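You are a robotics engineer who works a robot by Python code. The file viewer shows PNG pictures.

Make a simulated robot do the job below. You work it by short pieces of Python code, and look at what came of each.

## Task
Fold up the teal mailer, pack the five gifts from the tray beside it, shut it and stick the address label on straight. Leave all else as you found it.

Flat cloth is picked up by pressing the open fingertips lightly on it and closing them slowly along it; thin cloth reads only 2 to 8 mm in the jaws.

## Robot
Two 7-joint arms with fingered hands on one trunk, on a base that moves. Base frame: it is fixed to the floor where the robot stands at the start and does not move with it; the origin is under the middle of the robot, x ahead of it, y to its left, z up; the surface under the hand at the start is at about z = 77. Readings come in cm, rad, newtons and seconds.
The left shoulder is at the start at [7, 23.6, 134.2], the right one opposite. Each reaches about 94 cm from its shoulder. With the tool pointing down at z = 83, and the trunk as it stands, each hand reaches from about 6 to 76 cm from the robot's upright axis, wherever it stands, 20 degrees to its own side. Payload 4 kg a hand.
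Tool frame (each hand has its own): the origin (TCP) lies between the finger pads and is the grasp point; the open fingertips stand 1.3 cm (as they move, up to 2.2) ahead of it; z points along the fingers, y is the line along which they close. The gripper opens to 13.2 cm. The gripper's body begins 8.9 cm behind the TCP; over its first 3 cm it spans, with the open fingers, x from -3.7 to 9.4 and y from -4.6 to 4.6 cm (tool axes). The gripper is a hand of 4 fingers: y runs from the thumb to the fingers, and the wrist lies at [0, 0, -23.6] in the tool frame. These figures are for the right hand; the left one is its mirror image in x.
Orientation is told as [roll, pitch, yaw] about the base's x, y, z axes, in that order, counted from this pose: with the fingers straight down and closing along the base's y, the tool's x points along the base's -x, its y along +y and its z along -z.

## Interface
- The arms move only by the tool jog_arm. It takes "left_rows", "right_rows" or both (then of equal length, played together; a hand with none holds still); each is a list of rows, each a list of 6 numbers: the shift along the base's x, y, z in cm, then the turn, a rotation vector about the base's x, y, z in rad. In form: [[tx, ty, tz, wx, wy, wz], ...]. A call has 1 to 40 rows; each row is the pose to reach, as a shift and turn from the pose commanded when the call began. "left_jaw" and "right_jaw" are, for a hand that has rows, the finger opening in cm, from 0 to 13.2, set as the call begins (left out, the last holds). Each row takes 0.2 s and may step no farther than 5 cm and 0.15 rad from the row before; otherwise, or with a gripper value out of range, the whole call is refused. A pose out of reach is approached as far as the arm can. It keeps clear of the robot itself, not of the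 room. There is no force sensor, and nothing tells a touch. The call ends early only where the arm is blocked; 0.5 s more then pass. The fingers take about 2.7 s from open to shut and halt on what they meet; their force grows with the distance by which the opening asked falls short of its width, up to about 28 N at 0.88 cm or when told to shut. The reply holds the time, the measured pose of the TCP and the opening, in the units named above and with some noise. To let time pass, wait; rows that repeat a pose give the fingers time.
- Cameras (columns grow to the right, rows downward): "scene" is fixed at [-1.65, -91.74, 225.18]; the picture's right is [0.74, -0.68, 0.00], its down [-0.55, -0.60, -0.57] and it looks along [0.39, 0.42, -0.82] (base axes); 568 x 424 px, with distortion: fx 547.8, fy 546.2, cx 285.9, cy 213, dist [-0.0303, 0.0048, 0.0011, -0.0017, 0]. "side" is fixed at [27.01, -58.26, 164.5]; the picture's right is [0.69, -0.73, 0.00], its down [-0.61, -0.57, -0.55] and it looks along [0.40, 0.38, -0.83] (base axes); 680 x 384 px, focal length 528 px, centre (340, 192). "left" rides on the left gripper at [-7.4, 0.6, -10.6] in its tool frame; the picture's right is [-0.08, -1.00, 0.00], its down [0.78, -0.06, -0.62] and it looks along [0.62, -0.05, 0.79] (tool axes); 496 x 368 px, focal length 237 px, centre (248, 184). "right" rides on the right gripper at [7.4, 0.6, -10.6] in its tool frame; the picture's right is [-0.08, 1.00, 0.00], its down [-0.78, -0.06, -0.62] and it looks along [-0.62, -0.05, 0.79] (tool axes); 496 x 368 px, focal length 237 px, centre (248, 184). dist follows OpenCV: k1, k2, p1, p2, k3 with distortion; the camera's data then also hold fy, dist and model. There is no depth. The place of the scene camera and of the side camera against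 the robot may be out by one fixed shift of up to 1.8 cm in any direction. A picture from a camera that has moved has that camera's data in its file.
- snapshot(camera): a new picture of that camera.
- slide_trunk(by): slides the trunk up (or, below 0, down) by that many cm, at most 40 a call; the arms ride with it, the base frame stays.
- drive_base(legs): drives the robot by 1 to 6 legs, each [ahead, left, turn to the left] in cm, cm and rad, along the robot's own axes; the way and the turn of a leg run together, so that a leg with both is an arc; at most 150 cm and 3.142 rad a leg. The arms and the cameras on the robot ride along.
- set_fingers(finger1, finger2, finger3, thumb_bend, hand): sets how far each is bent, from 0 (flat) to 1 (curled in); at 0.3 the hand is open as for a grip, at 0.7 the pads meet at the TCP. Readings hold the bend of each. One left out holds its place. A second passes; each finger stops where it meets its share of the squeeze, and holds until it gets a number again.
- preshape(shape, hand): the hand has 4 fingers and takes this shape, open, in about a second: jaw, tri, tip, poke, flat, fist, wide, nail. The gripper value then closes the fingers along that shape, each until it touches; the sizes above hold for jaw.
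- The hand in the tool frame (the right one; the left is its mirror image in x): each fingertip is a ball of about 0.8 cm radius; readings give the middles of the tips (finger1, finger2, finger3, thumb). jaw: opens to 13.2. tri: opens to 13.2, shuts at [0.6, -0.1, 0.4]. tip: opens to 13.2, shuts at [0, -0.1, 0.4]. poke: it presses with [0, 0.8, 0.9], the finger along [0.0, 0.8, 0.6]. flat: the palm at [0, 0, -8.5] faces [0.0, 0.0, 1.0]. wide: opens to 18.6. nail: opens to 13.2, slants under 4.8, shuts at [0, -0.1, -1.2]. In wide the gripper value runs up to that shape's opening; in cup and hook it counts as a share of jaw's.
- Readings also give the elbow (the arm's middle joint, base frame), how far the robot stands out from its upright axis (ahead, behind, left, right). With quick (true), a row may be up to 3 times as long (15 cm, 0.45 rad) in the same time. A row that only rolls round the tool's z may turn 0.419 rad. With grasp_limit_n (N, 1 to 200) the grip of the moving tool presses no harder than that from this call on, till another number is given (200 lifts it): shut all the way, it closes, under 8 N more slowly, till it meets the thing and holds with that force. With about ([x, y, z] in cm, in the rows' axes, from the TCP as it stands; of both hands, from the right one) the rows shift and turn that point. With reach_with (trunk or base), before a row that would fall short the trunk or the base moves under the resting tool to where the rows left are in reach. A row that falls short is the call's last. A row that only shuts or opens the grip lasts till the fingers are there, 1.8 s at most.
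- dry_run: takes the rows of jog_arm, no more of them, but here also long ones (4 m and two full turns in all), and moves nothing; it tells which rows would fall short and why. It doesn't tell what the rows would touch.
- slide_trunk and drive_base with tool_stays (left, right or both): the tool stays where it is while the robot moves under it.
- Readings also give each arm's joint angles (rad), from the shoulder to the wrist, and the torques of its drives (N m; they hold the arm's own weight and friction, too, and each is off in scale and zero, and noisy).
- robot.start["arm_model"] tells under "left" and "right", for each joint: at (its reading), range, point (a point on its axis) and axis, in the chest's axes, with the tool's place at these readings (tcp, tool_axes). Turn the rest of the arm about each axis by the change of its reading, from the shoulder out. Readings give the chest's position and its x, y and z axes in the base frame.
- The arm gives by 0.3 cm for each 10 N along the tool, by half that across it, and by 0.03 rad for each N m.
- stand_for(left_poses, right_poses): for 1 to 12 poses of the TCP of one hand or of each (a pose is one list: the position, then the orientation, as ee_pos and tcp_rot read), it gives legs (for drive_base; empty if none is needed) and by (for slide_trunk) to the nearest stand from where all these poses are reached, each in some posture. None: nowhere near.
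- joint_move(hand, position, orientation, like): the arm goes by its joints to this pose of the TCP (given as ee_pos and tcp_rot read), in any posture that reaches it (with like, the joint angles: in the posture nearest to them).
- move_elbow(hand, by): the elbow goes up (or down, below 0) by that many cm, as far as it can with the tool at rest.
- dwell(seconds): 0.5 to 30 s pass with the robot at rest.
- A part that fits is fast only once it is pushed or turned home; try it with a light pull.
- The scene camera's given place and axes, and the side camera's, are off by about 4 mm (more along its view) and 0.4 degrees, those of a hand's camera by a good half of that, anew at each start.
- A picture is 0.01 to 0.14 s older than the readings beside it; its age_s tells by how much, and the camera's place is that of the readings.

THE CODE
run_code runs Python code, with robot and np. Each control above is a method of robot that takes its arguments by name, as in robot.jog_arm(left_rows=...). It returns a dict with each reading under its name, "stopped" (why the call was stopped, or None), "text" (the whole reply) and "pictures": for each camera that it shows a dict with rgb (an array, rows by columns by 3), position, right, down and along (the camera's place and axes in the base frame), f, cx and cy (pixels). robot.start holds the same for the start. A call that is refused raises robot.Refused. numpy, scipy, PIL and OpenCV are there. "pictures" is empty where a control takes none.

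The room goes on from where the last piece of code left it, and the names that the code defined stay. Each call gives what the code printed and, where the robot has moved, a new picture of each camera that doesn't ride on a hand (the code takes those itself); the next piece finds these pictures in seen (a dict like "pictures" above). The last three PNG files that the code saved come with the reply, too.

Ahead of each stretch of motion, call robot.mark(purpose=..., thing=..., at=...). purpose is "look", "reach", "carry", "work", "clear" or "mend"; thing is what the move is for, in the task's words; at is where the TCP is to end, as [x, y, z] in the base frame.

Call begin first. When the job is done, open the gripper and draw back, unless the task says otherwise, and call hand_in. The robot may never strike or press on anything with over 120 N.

Request:
begin()

```text
The code runs in /workdir/runs/start0.
clock: 0.0
left_ee_pos: [56.59, 23.6, 91.68]
left_tcp_rot: [0.001, -0.001, 0.0]
left_width: 13.19
left_shape: jaw
left_bend: [0.3, 0.3, 0.3, 0.3]
left_fingertips: [[-2.34, 7.4, 0.43], [0.05, 7.41, 0.45], [2.28, 7.43, 0.53], [0.0, -7.55, 0.5]]
left_joint angles: [0.37, 0.024, -0.038, 1.648, 0.087, -2.014, 1.518]
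left_joint torques: [17.15, 0.91, 1.97, 5.73, -0.26, -0.02, 0.13]
left_elbow: [22.63, 24.34, 102.89]
right_ee_pos: [55.07, -22.26, 89.04]
right_tcp_rot: [0.0, 0.0, 0.0]
right_width: 13.19
right_shape: jaw
right_bend: [0.3, 0.3, 0.3, 0.3]
right_fingertips: [[2.31, 7.39, 0.48], [-0.1, 7.36, 0.5], [-2.27, 7.38, 0.43], [-0.05, -7.48, 0.39]]
right_joint angles: [0.309, -0.063, 0.066, 1.656, -0.206, -1.965, -1.424]
right_joint torques: [15.45, -1.62, 0.45, 6.43, 0.25, -0.43, 0.03]
right_elbow: [20.59, -21.63, 102.33]
trunk travel left (down, up): [-82.2, 11.8]
robot x, y, heading: [0.15, -0.13, 0.004]
stands out: [66.6, 28.8, 31.9, 31.0]
chest position: [0.42, 0.07, 134.23]
chest axes: [[1.0, 0.0, -0.0033], [0.0, 1.0, -0.0001], [0.0033, 0.0001, 1.0]]
at 0 s; pictures: scene, side
```

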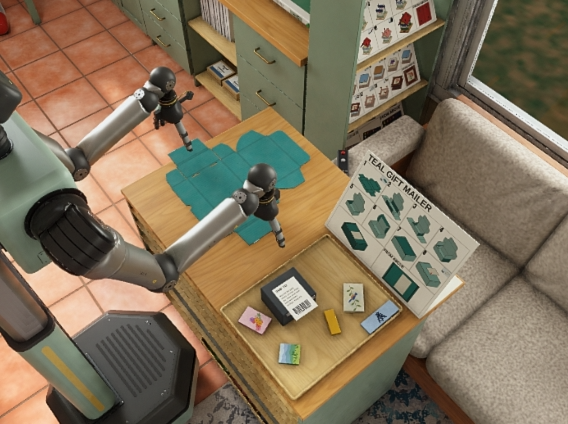

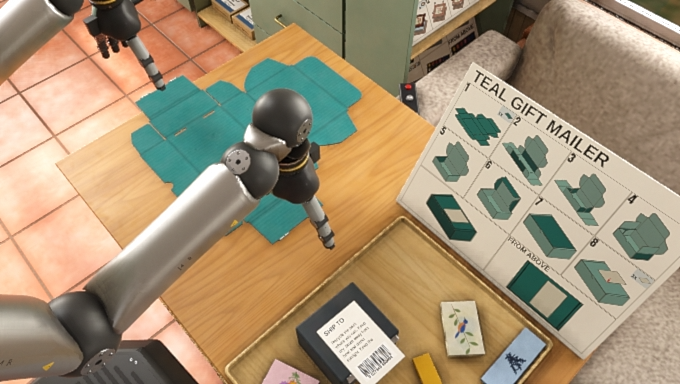

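```python
from PIL import Image
import cv2, json
def save(p,name,scale=2):
    im=Image.fromarray(p['rgb']); im=im.resize((im.width*scale,im.height*scale),Image.LANCZOS); im.save(name)
print(robot.start.keys())
for k,v in robot.start.items():
    if k not in('pictures','text'): print(k,v)
for k,p in robot.start['pictures'].items():
    print(k,{a:b for a,b in p.items() if a!='rgb'})
L=robot.snapshot(camera='left'); R=robot.snapshot(camera='right')
print(L.keys())
save(L['pictures']['left'],'l.png'); save(R['pictures']['right'],'r.png')
save(robot.start['pictures']['side'],'side.png',3)
print({a:b for a,b in L['pictures']['left'].items() if a!='rgb'})
```

```text
dict_keys(['stopped', 'text', 'clock', 'left_ee_pos', 'left_tcp_rot', 'left_width', 'left_shape', 'left_bend', 'left_fingertips', 'left_joint angles', 'left_joint torques', 'left_elbow', 'right_ee_pos', 'right_tcp_rot', 'right_width', 'right_shape', 'right_bend', 'right_fingertips', 'right_joint angles', 'right_joint torques', 'right_elbow', 'trunk travel left (down, up)', 'robot x, y, heading', 'stands out', 'chest position', 'chest axes', 'pictures', 'arm_model'])
stopped None
clock 0.0
left_ee_pos [56.59, 23.6, 91.68]
left_tcp_rot [0.001, -0.001, 0.0]
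left_width 13.19
left_shape jaw
left_bend [0.3, 0.3, 0.3, 0.3]
left_fingertips [[-2.34, 7.4, 0.43], [0.05, 7.41, 0.45], [2.28, 7.43, 0.53], [0.0, -7.55, 0.5]]
left_joint angles [0.37, 0.024, -0.038, 1.648, 0.087, -2.014, 1.518]
left_joint torques [17.15, 0.91, 1.97, 5.73, -0.26, -0.02, 0.13]
left_elbow [22.63, 24.34, 102.89]
right_ee_pos [55.07, -22.26, 89.04]
right_tcp_rot [0.0, 0.0, 0.0]
right_width 13.19
right_shape jaw
right_bend [0.3, 0.3, 0.3, 0.3]
right_fingertips [[2.31, 7.39, 0.48], [-0.1, 7.36, 0.5], [-2.27, 7.38, 0.43], [-0.05, -7.48, 0.39]]
right_joint angles [0.309, -0.063, 0.066, 1.656, -0.206, -1.965, -1.424]
right_joint torques [15.45, -1.62, 0.45, 6.43, 0.25, -0.43, 0.03]
right_elbow [20.59, -21.63, 102.33]
trunk travel left (down, up) [-82.2, 11.8]
robot x, y, heading [0.15, -0.13, 0.004]
stands out [66.6, 28.8, 31.9, 31.0]
chest position [0.42, 0.07, 134.23]
chest axes [[1.0, 0.0, -0.0033], [0.0, 1.0, -0.0001], [0.0033, 0.0001, 1.0]]
arm_model {'left': {'at': [0.36931, 0.02513, -0.0391, 1.64672, 0.08779, -2.01411, 1.51913], 'range': [[-1.15192, 2.96706], [-0.40143, 2.56563], [-2.56563, 2.56563], [0.03491, 2.51327], [-1.46608, 1.46608], [-2.00713, 2.00713], [-3.00197, 3.00197]], 'point': [[6.56, 16.21, 0.05], [6.56, 23.54, 0.05], [10.35, 23.8, -9.65], [22.12, 24.29, -31.15], [48.72, 23.21, -21.87], [55.78, 23.58, -18.46], [55.81, 23.58, -23.96]], 'axis': [[0.0, -1.0, -0.0001], [0.9314, 0.0, 0.364], [-0.3639, -0.0253, 0.9311], [-0.0273, -0.9989, -0.0378], [-0.4335, -0.0223, 0.9009], [0.0518, -0.9987, 0.0002], [-0.0058, -0.0001, 1.0]], 'slides': [False, False, False, False, False, False, False], 'tcp': [55.92, 23.58, -42.09], 'tool_axes': [[-1.0, -0.0001, -0.0058], [-0.0001, 1.0, 0.0001], [0.0058, 0.0001, -1.0]]}, 'right': {'at': [0.30823, -0.06213, 0.06615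, 1.65597, -0.20682, -1.96576, -1.42419], 'range': [[-1.15192, 2.96706], [-0.40143, 2.56563], [-2.56563, 2.56563], [0.03491, 2.51327], [-1.46608, 1.46608], [-2.00713, 2.00713], [-3.00197, 3.00197]], 'point': [[6.56, -16.24, 0.05], [6.56, -23.56, 0.05], [9.75, -22.92, -9.85], [20.17, -21.61, -32.0], [47.2, -23.43, -24.2], [54.35, -22.37, -21.14], [54.38, -22.37, -26.64]], 'axis': [[0.0, -1.0, -0.0001], [-0.9519, 0.0, -0.3066], [0.306, 0.0622, -0.95], [-0.044, -0.9959, -0.0793], [0.3858, 0.0563, -0.9209], [0.1461, -0.9893, 0.0007], [0.0056, 0.0001, -1.0]], 'slides': [False, False, False, False, False, False, False], 'tcp': [54.49, -22.37, -44.78], 'tool_axes': [[-1.0, 0.0, -0.0056], [0.0, 1.0, 0.0001], [0.0056, 0.0001, -1.0]]}}
scene {'position': array([ -1.65, -91.74, 225.18]), 'right': array([ 0.7366, -0.6763,  0.    ]), 'down': array([-0.5548, -0.6044, -0.5718]), 'along': array([ 0.3867,  0.4212, -0.8204]), 'f': 547.8, 'cx': 285.9, 'cy': 213.0, 'fy': 546.2, 'dist': array([-0.0303,  0.0048,  0.0011, -0.0017,  0.    ]), 'model': 'radial', 'age_s': 0.115}
right {'position': array([ 47.66, -21.8 ,  99.52]), 'right': array([7.650e-02, 9.971e-01, 1.000e-04]), 'down': array([ 0.7851, -0.0602,  0.6163]), 'along': array([ 0.6146, -0.047 , -0.7875]), 'f': 237.3, 'cx': 248.0, 'cy': 184.0, 'age_s': 0.046}
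left {'position': array([ 63.77,  24.25, 102.31]), 'right': array([ 7.77e-02, -9.97e-01, -7.00e-04]), 'down': array([-0.784 , -0.0615,  0.6177]), 'along': array([-0.6159, -0.0474, -0.7864]), 'f': 237.3, 'cx': 248.0, 'cy': 184.0, 'age_s': 0.043}
side {'position': array([ 27.01, -58.26, 164.5 ]), 'right': array([ 0.6854, -0.7282,  0.    ]), 'down': array([-0.6075, -0.5719, -0.5512]), 'along': array([ 0.4014,  0.3778, -0.8343]), 'f': 527.5, 'cx': 340.0, 'cy': 192.0, 'age_s': 0.069}
dict_keys(['stopped', 'text', 'taken', 'pictures'])
{'position': array([ 63.77,  24.25, 102.31]), 'right': array([ 7.77e-02, -9.97e-01, -7.00e-04]), 'down': array([-0.784 , -0.0615,  0.6177]), 'along': array([-0.6159, -0.0474, -0.7864]), 'f': 237.3, 'cx': 248.0, 'cy': 184.0, 'age_s': 0.043}
at 0 s; pictures: l.png, r.png
```

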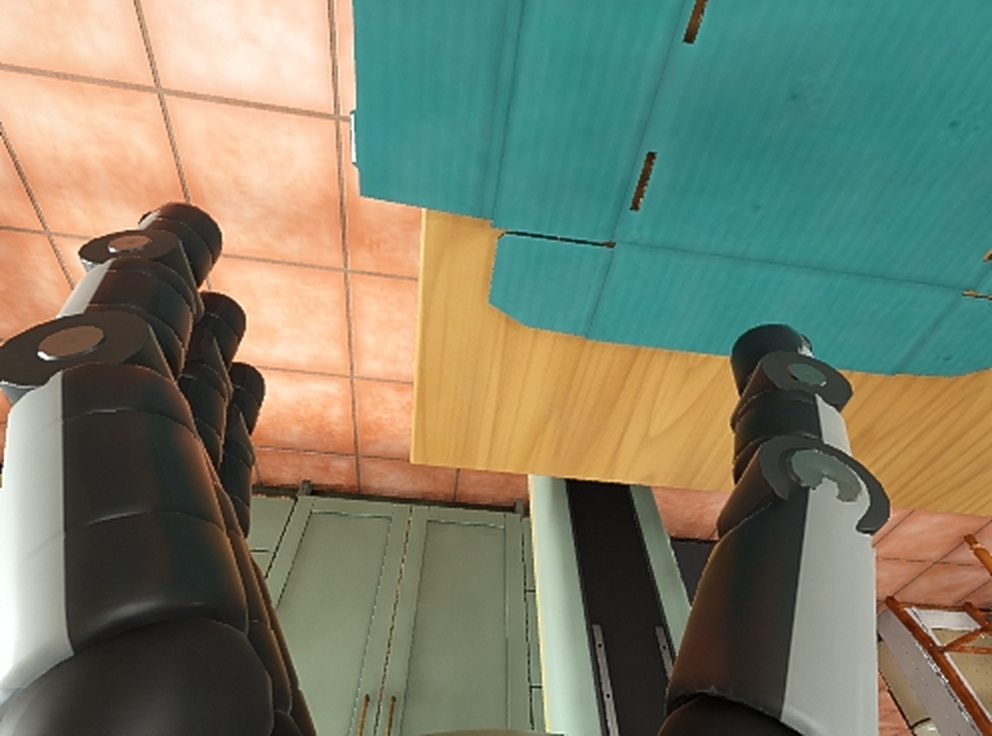

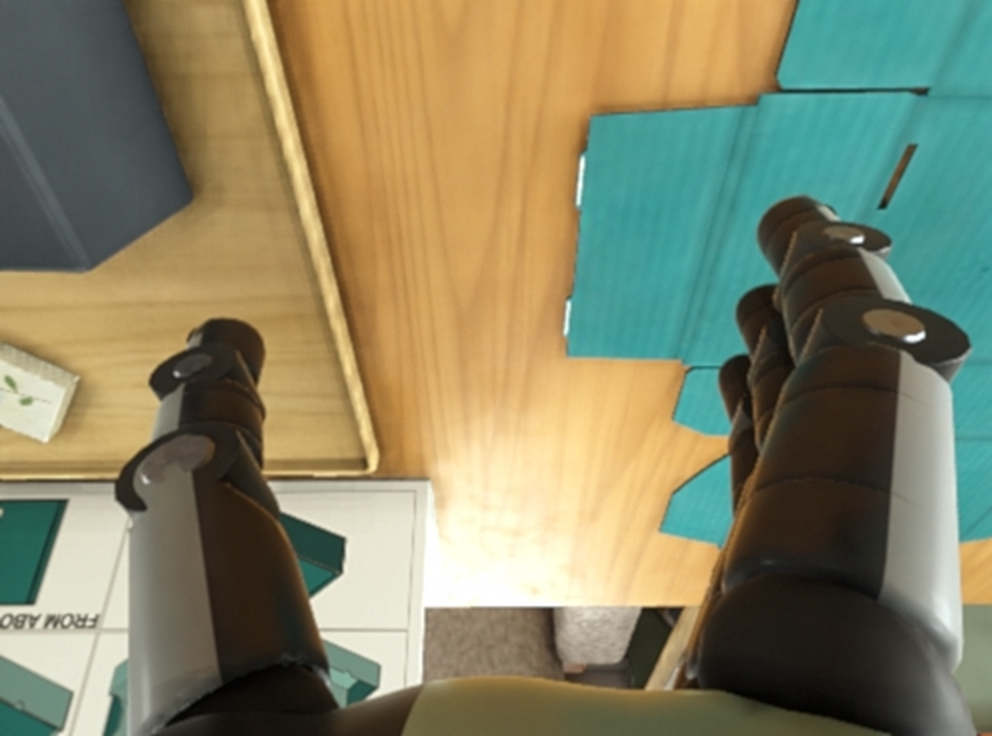

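View /workdir/runs/start0/side.png

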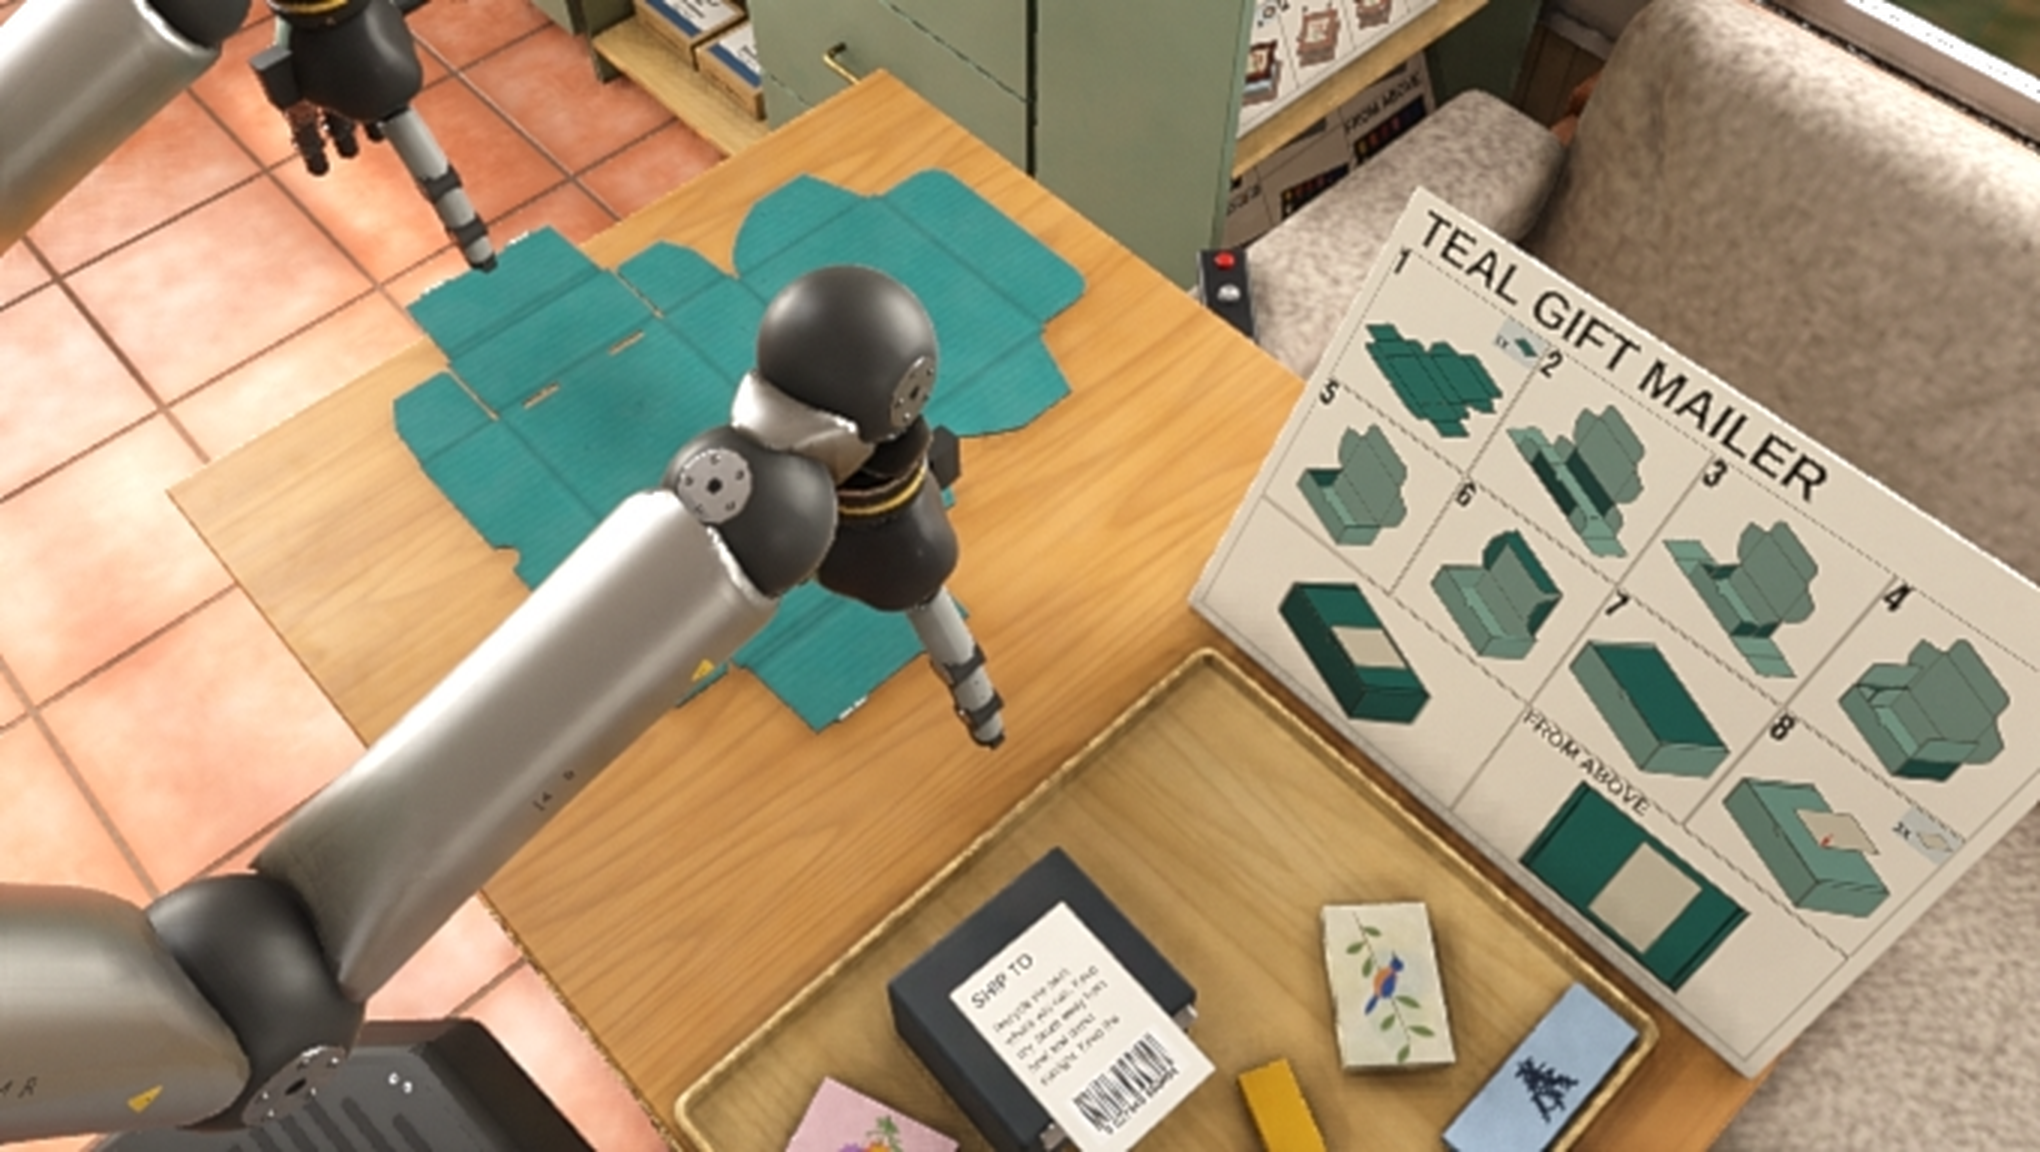

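```python
def snap(cam,n=1):
    ps=[robot.snapshot(camera=cam)['pictures'][cam] for i in range(n)]
    p=dict(ps[0]); p['rgb']=np.mean([q['rgb'].astype(float) for q in ps],0).astype(np.uint8); return p
def proj(p,P):
    P=np.asarray(P,float); d=P-np.array(p['position'])
    x=d@np.array(p['right']); y=d@np.array(p['down']); z=d@np.array(p['along'])
    x=x/z;y=y/z
    if 'dist' in p and p['dist'] is not None:
        k1,k2,p1,p2,k3=p['dist']; r2=x*x+y*y; f=1+k1*r2+k2*r2*r2+k3*r2**3
        x,y=x*f+2*p1*x*y+p2*(r2+2*x*x), y*f+p1*(r2+2*y*y)+2*p2*x*y
    return np.stack([p['f']*x+p['cx'],p.get('fy',p['f'])*y+p['cy']],-1)
def ray(p,u,v):
    x=(u-p['cx'])/p['f']; y=(v-p['cy'])/p.get('fy',p['f'])
    if 'dist' in p and p['dist'] is not None:
        k1,k2,p1,p2,k3=p['dist']; x0,y0=x,y
        for i in range(10):
            r2=x*x+y*y; f=1+k1*r2+k2*r2*r2+k3*r2**3
            x=(x0-(2*p1*x*y+p2*(r2+2*x*x)))/f; y=(y0-(p1*(r2+2*y*y)+2*p2*x*y))/f
    d=x*np.array(p['right'])+y*np.array(p['down'])+np.array(p['along']); return d/np.linalg.norm(d)
def onz(p,u,v,z):
    d=ray(p,u,v); o=np.array(p['position']); return o+d*(z-o[2])/d[2]
def tri(*obs):
    A=np.zeros((3,3));b=np.zeros(3)
    for p,u,v in obs:
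        d=ray(p,u,v);M=np.eye(3)-np.outer(d,d);A+=M;b+=M@np.array(p['position'])
    X=np.linalg.solve(A,b); return X,[np.round(proj(p,X)-[u,v],1) for p,u,v in obs]
def top(p,z,xr,yr,s=15,grid=5,name=None):
    # image up = +x, left = +y
    xs=np.arange(xr[1],xr[0],-1/s); ys=np.arange(yr[1],yr[0],-1/s)
    X,Y=np.meshgrid(xs,ys,indexing='ij'); P=np.stack([X,Y,np.full_like(X,z)],-1)
    uv=proj(p,P).astype(np.float32)
    front=((P-np.array(p['position']))@np.array(p['along']))>0
    uv[~front]=-100
    im=cv2.remap(p['rgb'],uv[...,0],uv[...,1],cv2.INTER_CUBIC)
    if grid:
        ov=im.copy()
        for x in np.arange(np.ceil(xr[0]/grid)*grid,xr[1],grid):
            r=int(round((xr[1]-x)*s)); cv2.line(ov,(0,r),(im.shape[1],r),(255,255,255),1)
        for y in np.arange(np.ceil(yr[0]/grid)*grid,yr[1],grid):
            c=int(round((yr[1]-y)*s)); cv2.line(ov,(c,0),(c,im.shape[0]),(255,255,255),1)
        im=cv2.addWeighted(ov,0.35,im,0.65,0)
        for x in np.arange(np.ceil(xr[0]/grid)*grid,xr[1],grid):
            r=int(round((xr[1]-x)*s)); cv2.putText(im,'%g'%x,(2,r-2),0,0.45,(255,255,0),1)
        for y in np.arange(np.ceil(yr[0]/grid)*grid,yr[1],grid):
            c=int(round((yr[1]-y)*s)); cv2.putText(im,'%g'%y,(c+2,12),0,0.45,(255,255,0),1)
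    if name: Image.fromarray(im).save(name)
    return im
def crop(p,box,scale,name):
    im=Image.fromarray(p['rgb']).crop(box); im.resize((im.width*scale,im.height*scale),Image.LANCZOS).save(name)
S0=snap('side',6); C0=snap('scene',6); L0=snap('left',4); R0=snap('right',4)
top(S0,77,(25,95),(-75,35),13,name='t1.png')
top(C0,77,(25,95),(-75,35),13,name='t2.png')
crop(S0,(390,50,680,370),5,'card.png')
```

```text
at 0 s; pictures: t1.png, t2.png, card.png
```

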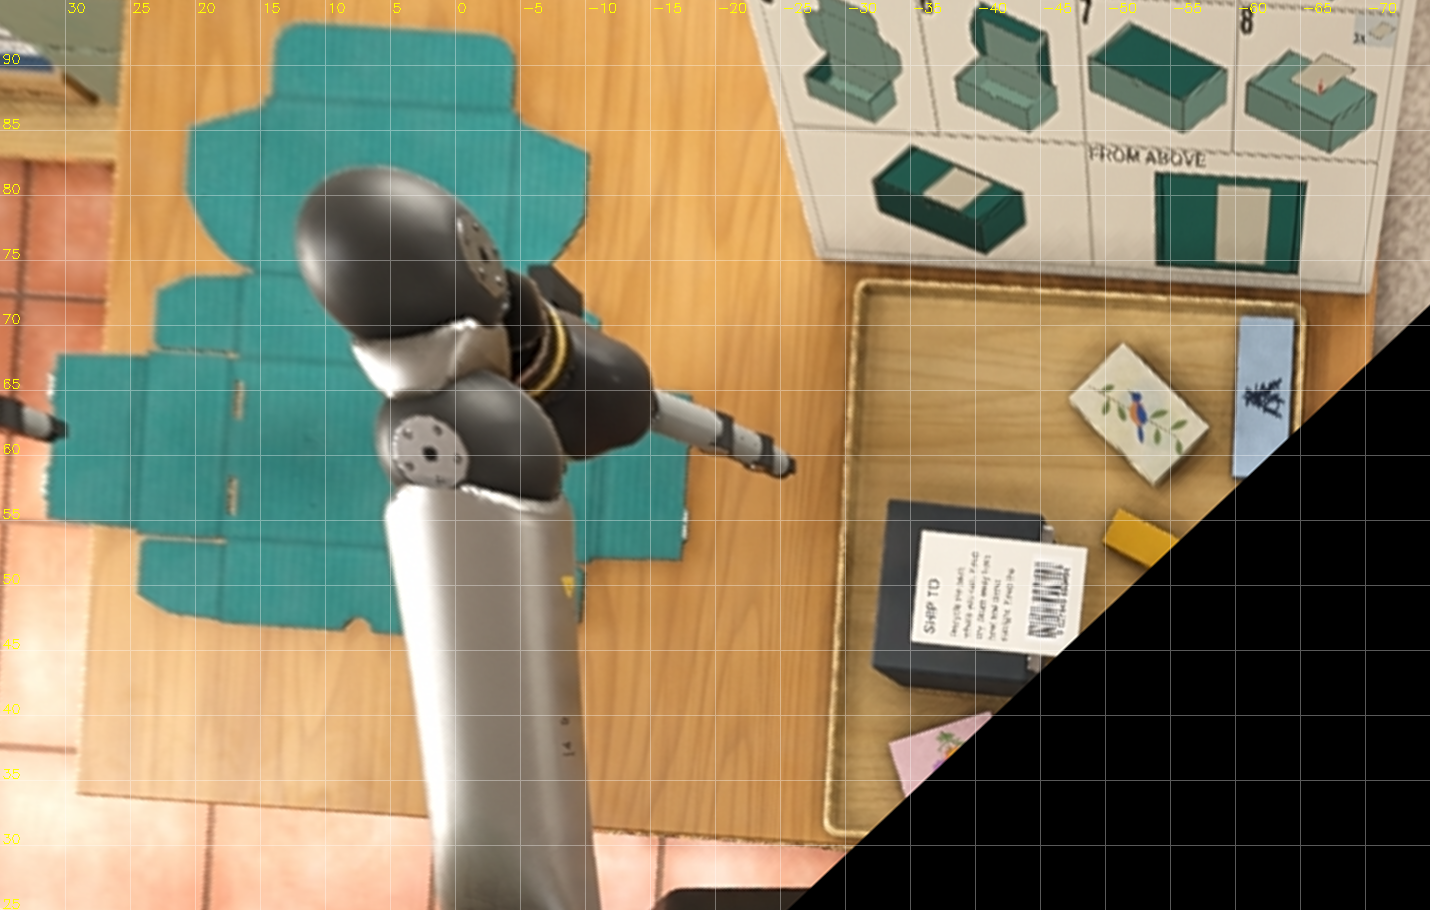

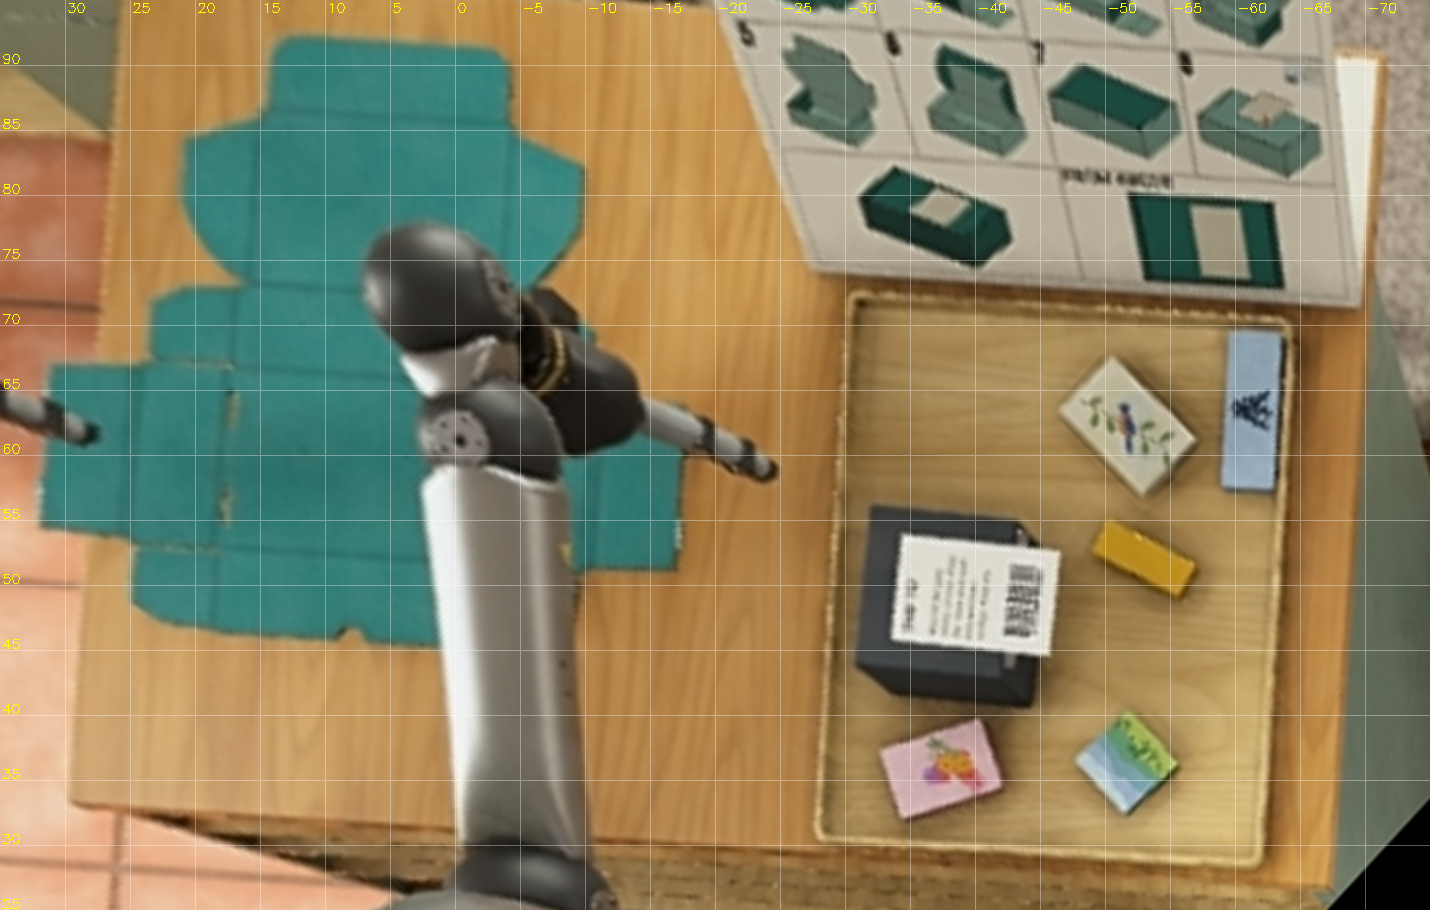

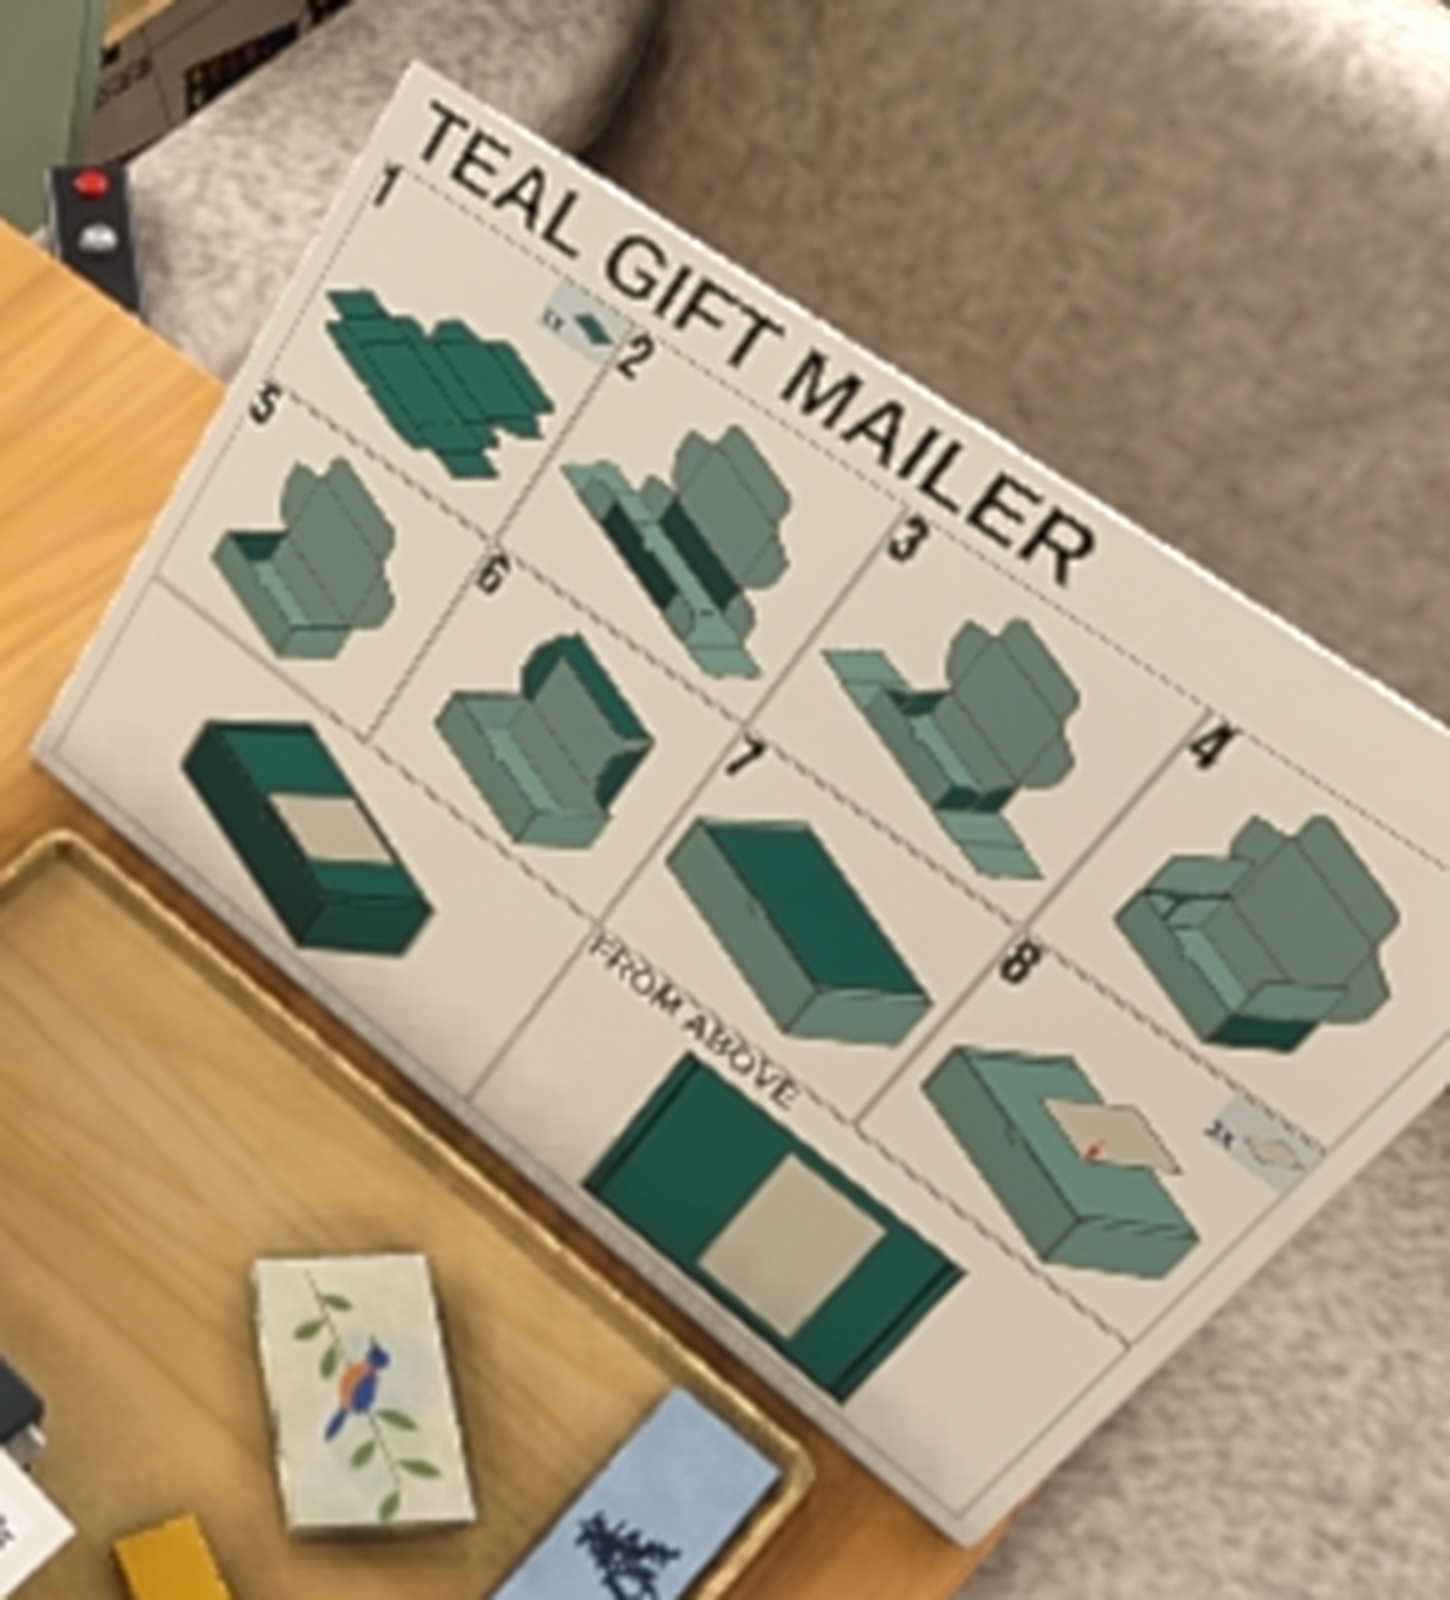

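```python
S1=snap('side',16)
c=np.array([[415,62],[35,752],[960,1545]])/5+[390,50]
# 4th corner from scene: triangulate
crop(C0,(300,130,500,340),6,'card2.png')
top(L0,77,(30,75),(-10,40),22,name='t1.png')
top(R0,77,(40,95),(-50,15),18,name='t2.png')
```

```text
at 0 s; pictures: card2.png, t1.png, t2.png
```

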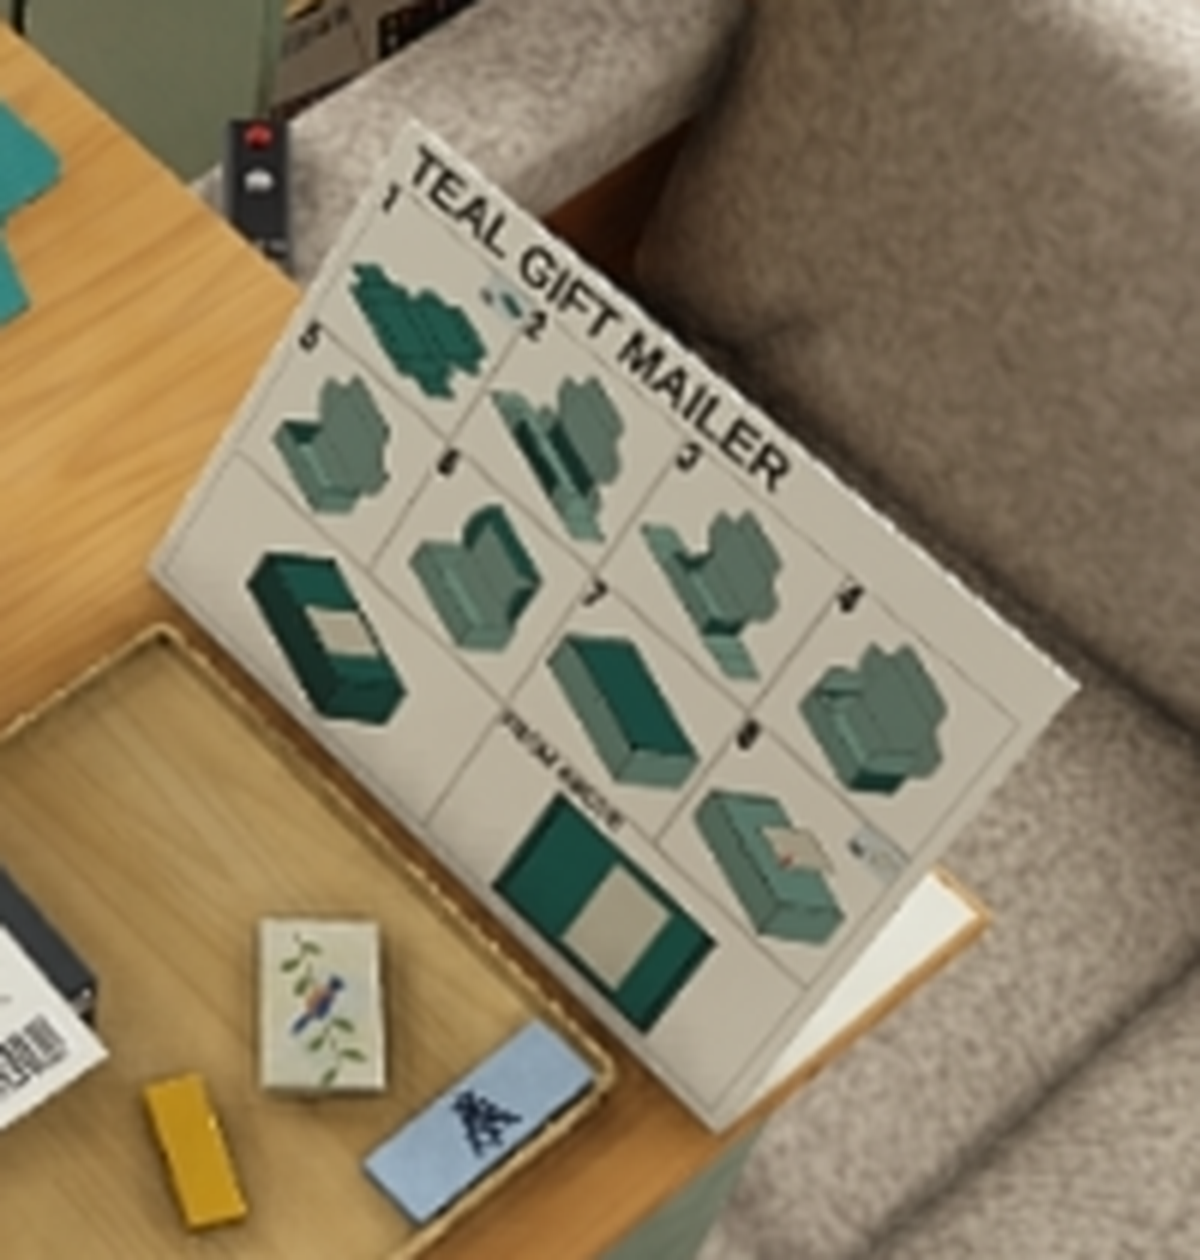

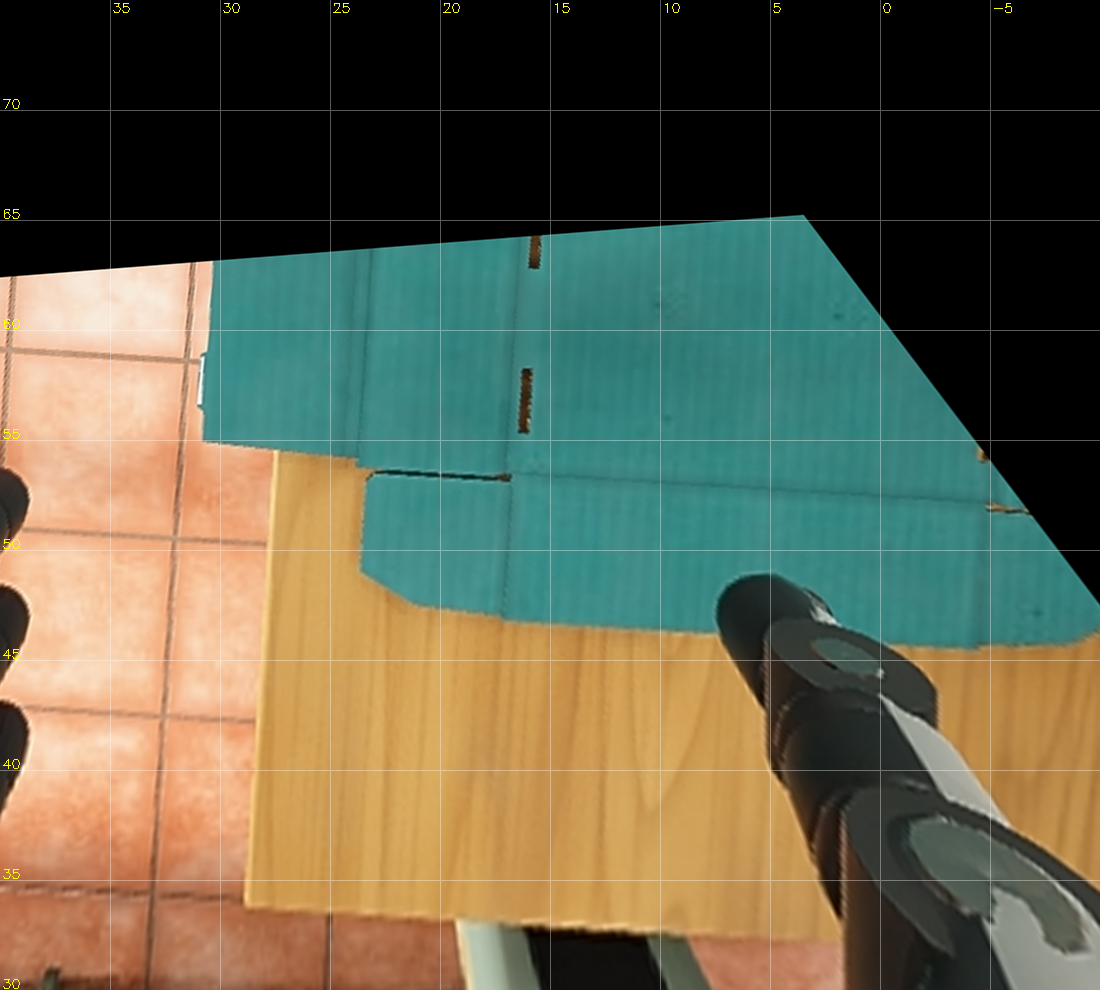

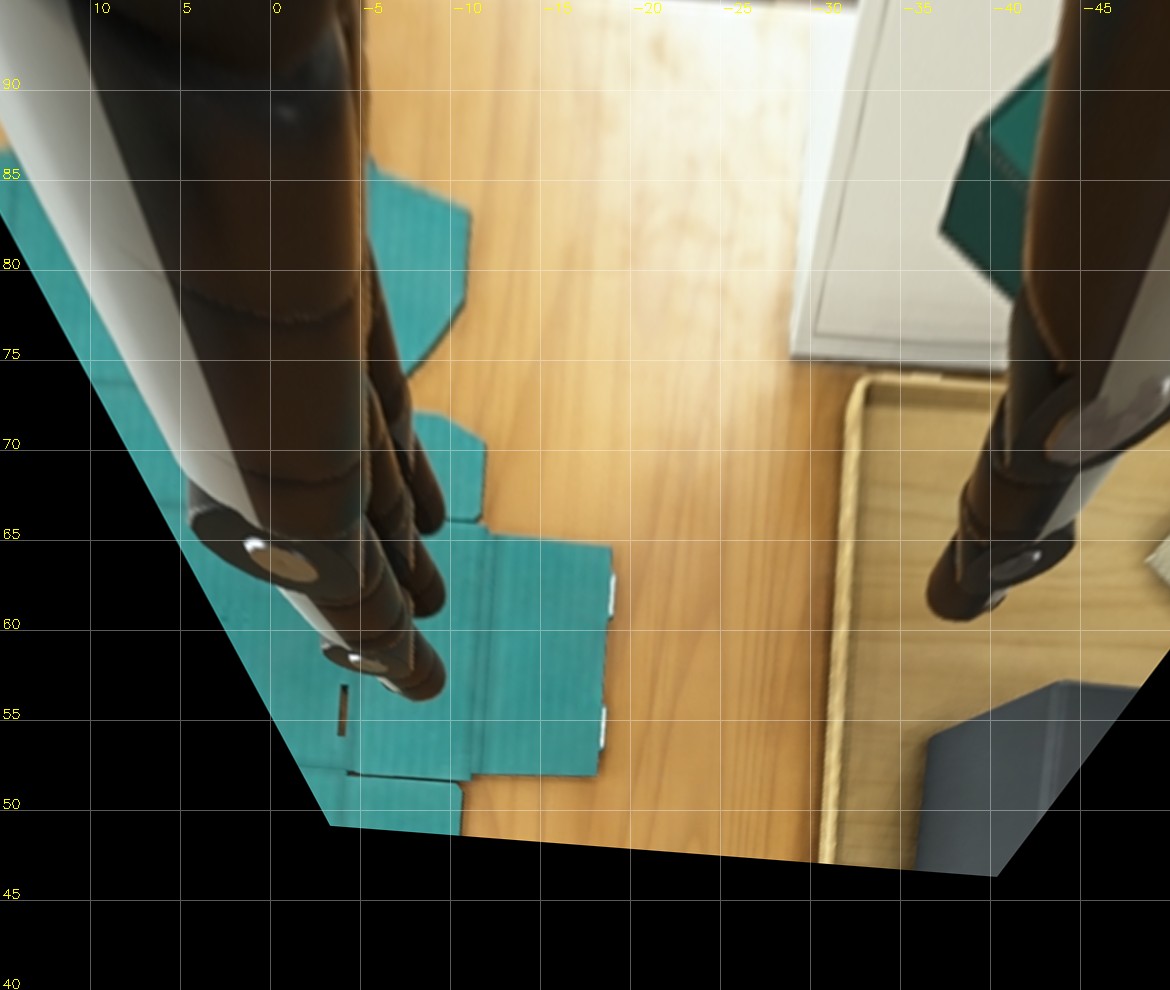

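```python
cs=np.array([[415,62],[35,752],[960,1545]])/5+[390,50]-0.5
cc=np.array([[412,120],[150,572],[716,1130],[1080,686]])/6+[300,130]-0.5
P=[tri((S1,*cs[i]),(C0,*cc[i])) for i in range(3)]
print(P)
A,B,Cc=[p[0] for p in P]
D=A+Cc-B
W,H=1800,1400
u,v=np.meshgrid(np.linspace(0,1,W),np.linspace(0,1,H))
PP=A+u[...,None]*(Cc-B)+v[...,None]*(B-A)
uv=proj(S1,PP).astype(np.float32)
im=cv2.remap(S1['rgb'],uv[...,0],uv[...,1],cv2.INTER_LANCZOS4)
Image.fromarray(im).save('card.png')
```

```text
[(array([ 86.34633261, -30.71519209, 107.20927943]), [array([0.1, 0.1]), array([-0., -0.])]), (array([ 69.88703142, -31.40319526,  86.24909548]), [array([-0.5,  1.9]), array([ 0.4, -1.1])]), (array([ 70.71408721, -69.74313111,  79.48008472]), [array([-1.3,  2. ]), array([ 0.8, -1.1])])]
at 0 s; pictures: card.png
```

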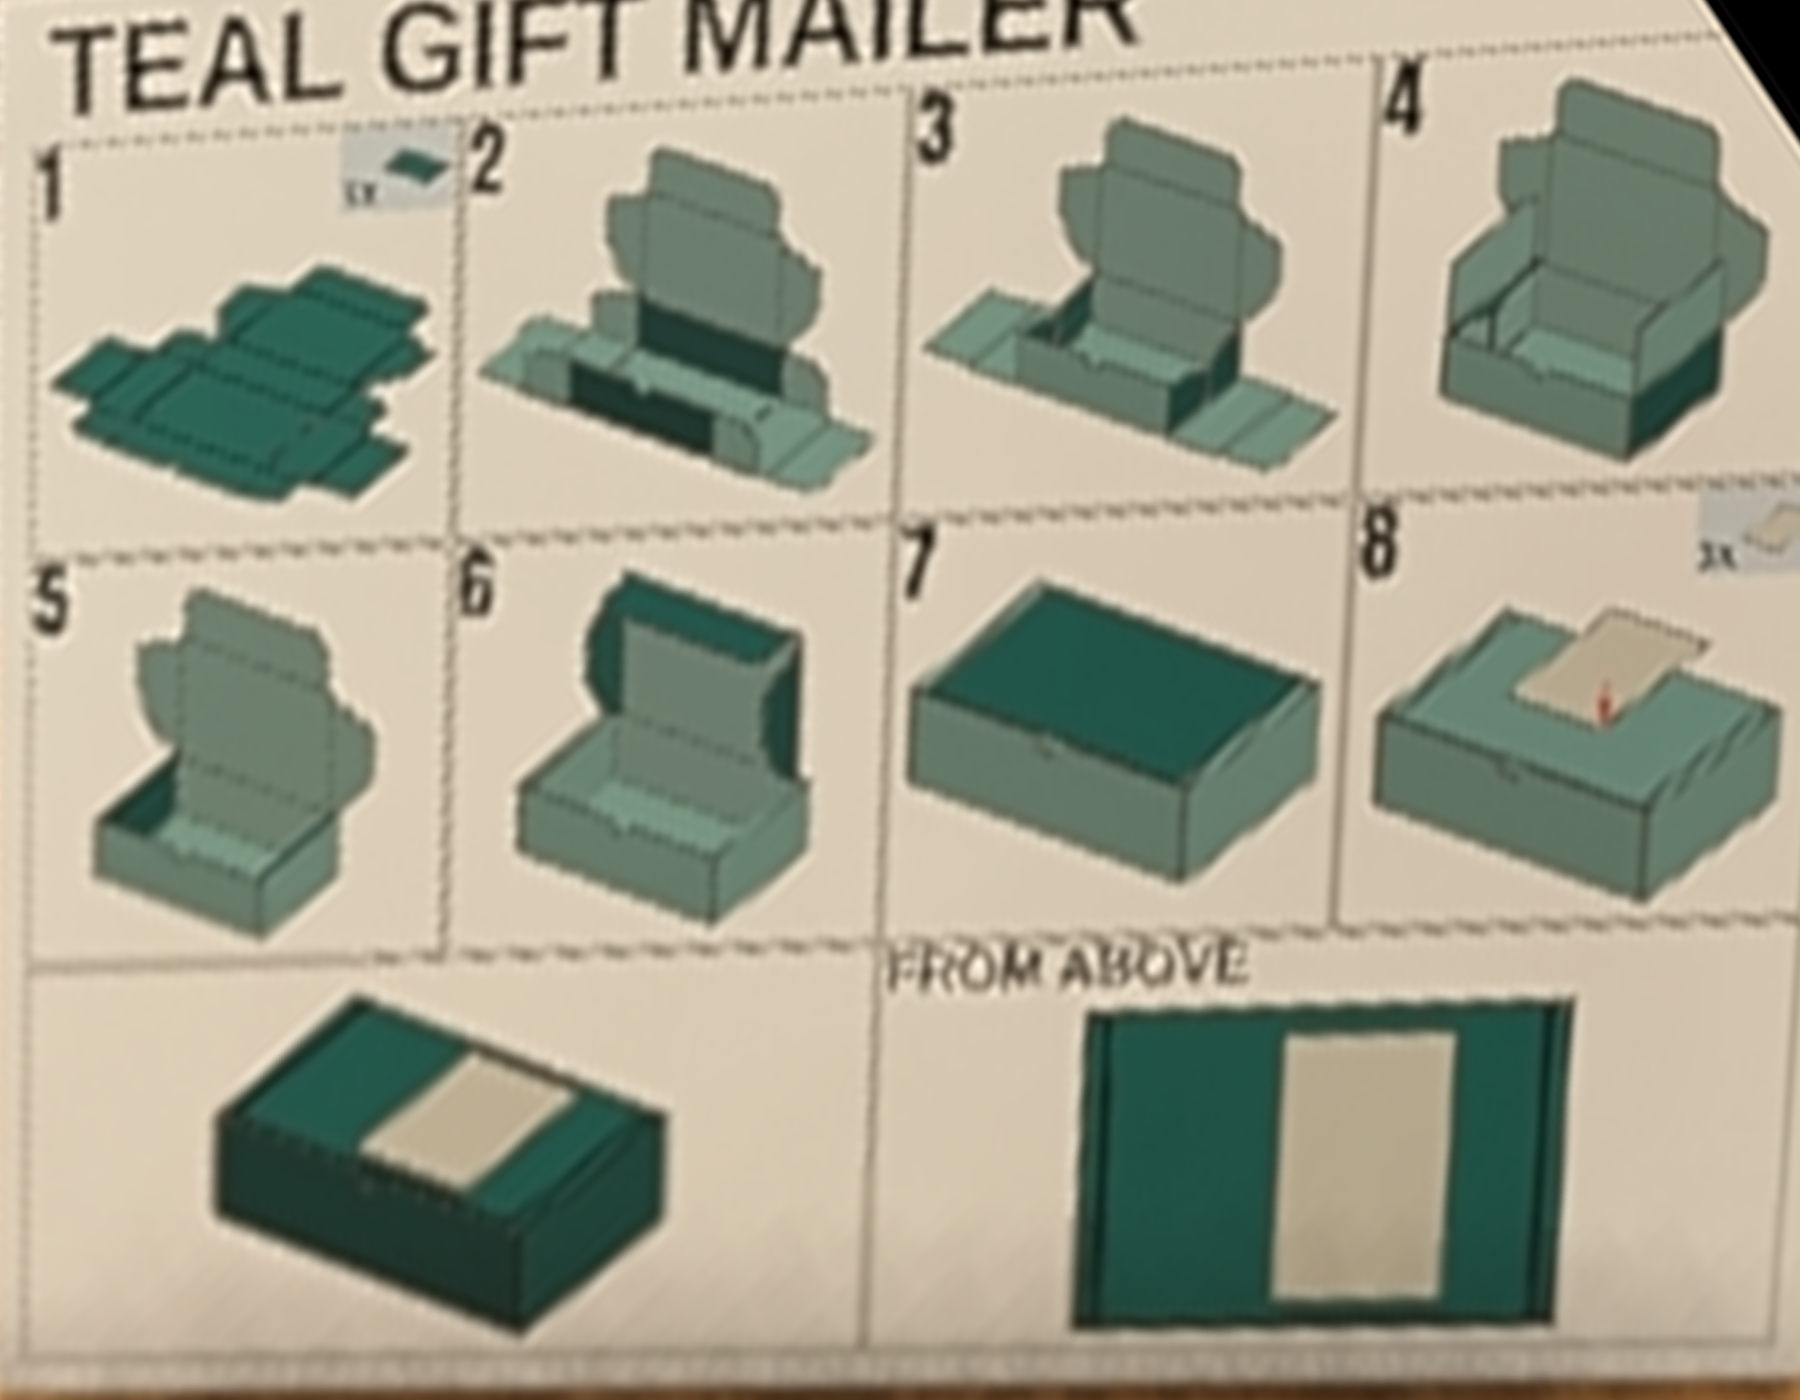

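```python
L0=snap('left',10); R0=snap('right',10); C0=snap('scene',12)
def cropg(p,box,scale,name=None,step=10,pts=None,lines=None,gain=None):
    a=p['rgb']
    if gain: a=np.clip(255*(a/255.)**gain,0,255).astype(np.uint8)
    im=Image.fromarray(a).crop(box); im=np.array(im.resize((im.width*scale,im.height*scale),Image.BICUBIC))
    f=lambda q:(int(round((q[0]-box[0]+0.5)*scale-0.5)),int(round((q[1]-box[1]+0.5)*scale-0.5)))
    if step:
        for u in range((box[0]//step+1)*step,box[2],step):
            c=f((u,0))[0]; cv2.line(im,(c,0),(c,8),(255,255,0),1)
            if u%(2*step)==0: cv2.putText(im,str(u),(c-12,22),0,0.45,(255,255,0),1)
        for v in range((box[1]//step+1)*step,box[3],step):
            r=f((0,v))[1]; cv2.line(im,(0,r),(8,r),(255,255,0),1)
            if v%(2*step)==0: cv2.putText(im,str(v),(10,r+4),0,0.45,(255,255,0),1)
    if pts is not None:
        for q in proj(p,np.array(pts)): cv2.circle(im,f(q),3,(255,0,0),1)
    if lines is not None:
        for ln in lines:
            ln=np.array(ln,float)
            for a_,b_ in zip(ln[:-1],ln[1:]):
                seg=a_+np.linspace(0,1,8)[:,None]*(b_-a_)
                ok=((seg-np.array(p['position']))@np.array(p['along']))>1.5
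                q=proj(p,seg)
                for i in range(7):
                    if ok[i] and ok[i+1] and np.abs(q[i:i+2]).max()<5000: cv2.line(im,f(q[i]),f(q[i+1]),(255,40,40),1,cv2.LINE_AA)
    if name: Image.fromarray(im).save(name)
    return im
cropg(L0,(165,0,496,250),5,'a.png'); cropg(R0,(270,0,496,290),5,'b.png'); cropg(S1,(120,45,380,255),6,'c.png')
```

```text
at 0 s; pictures: a.png, b.png, c.png
```

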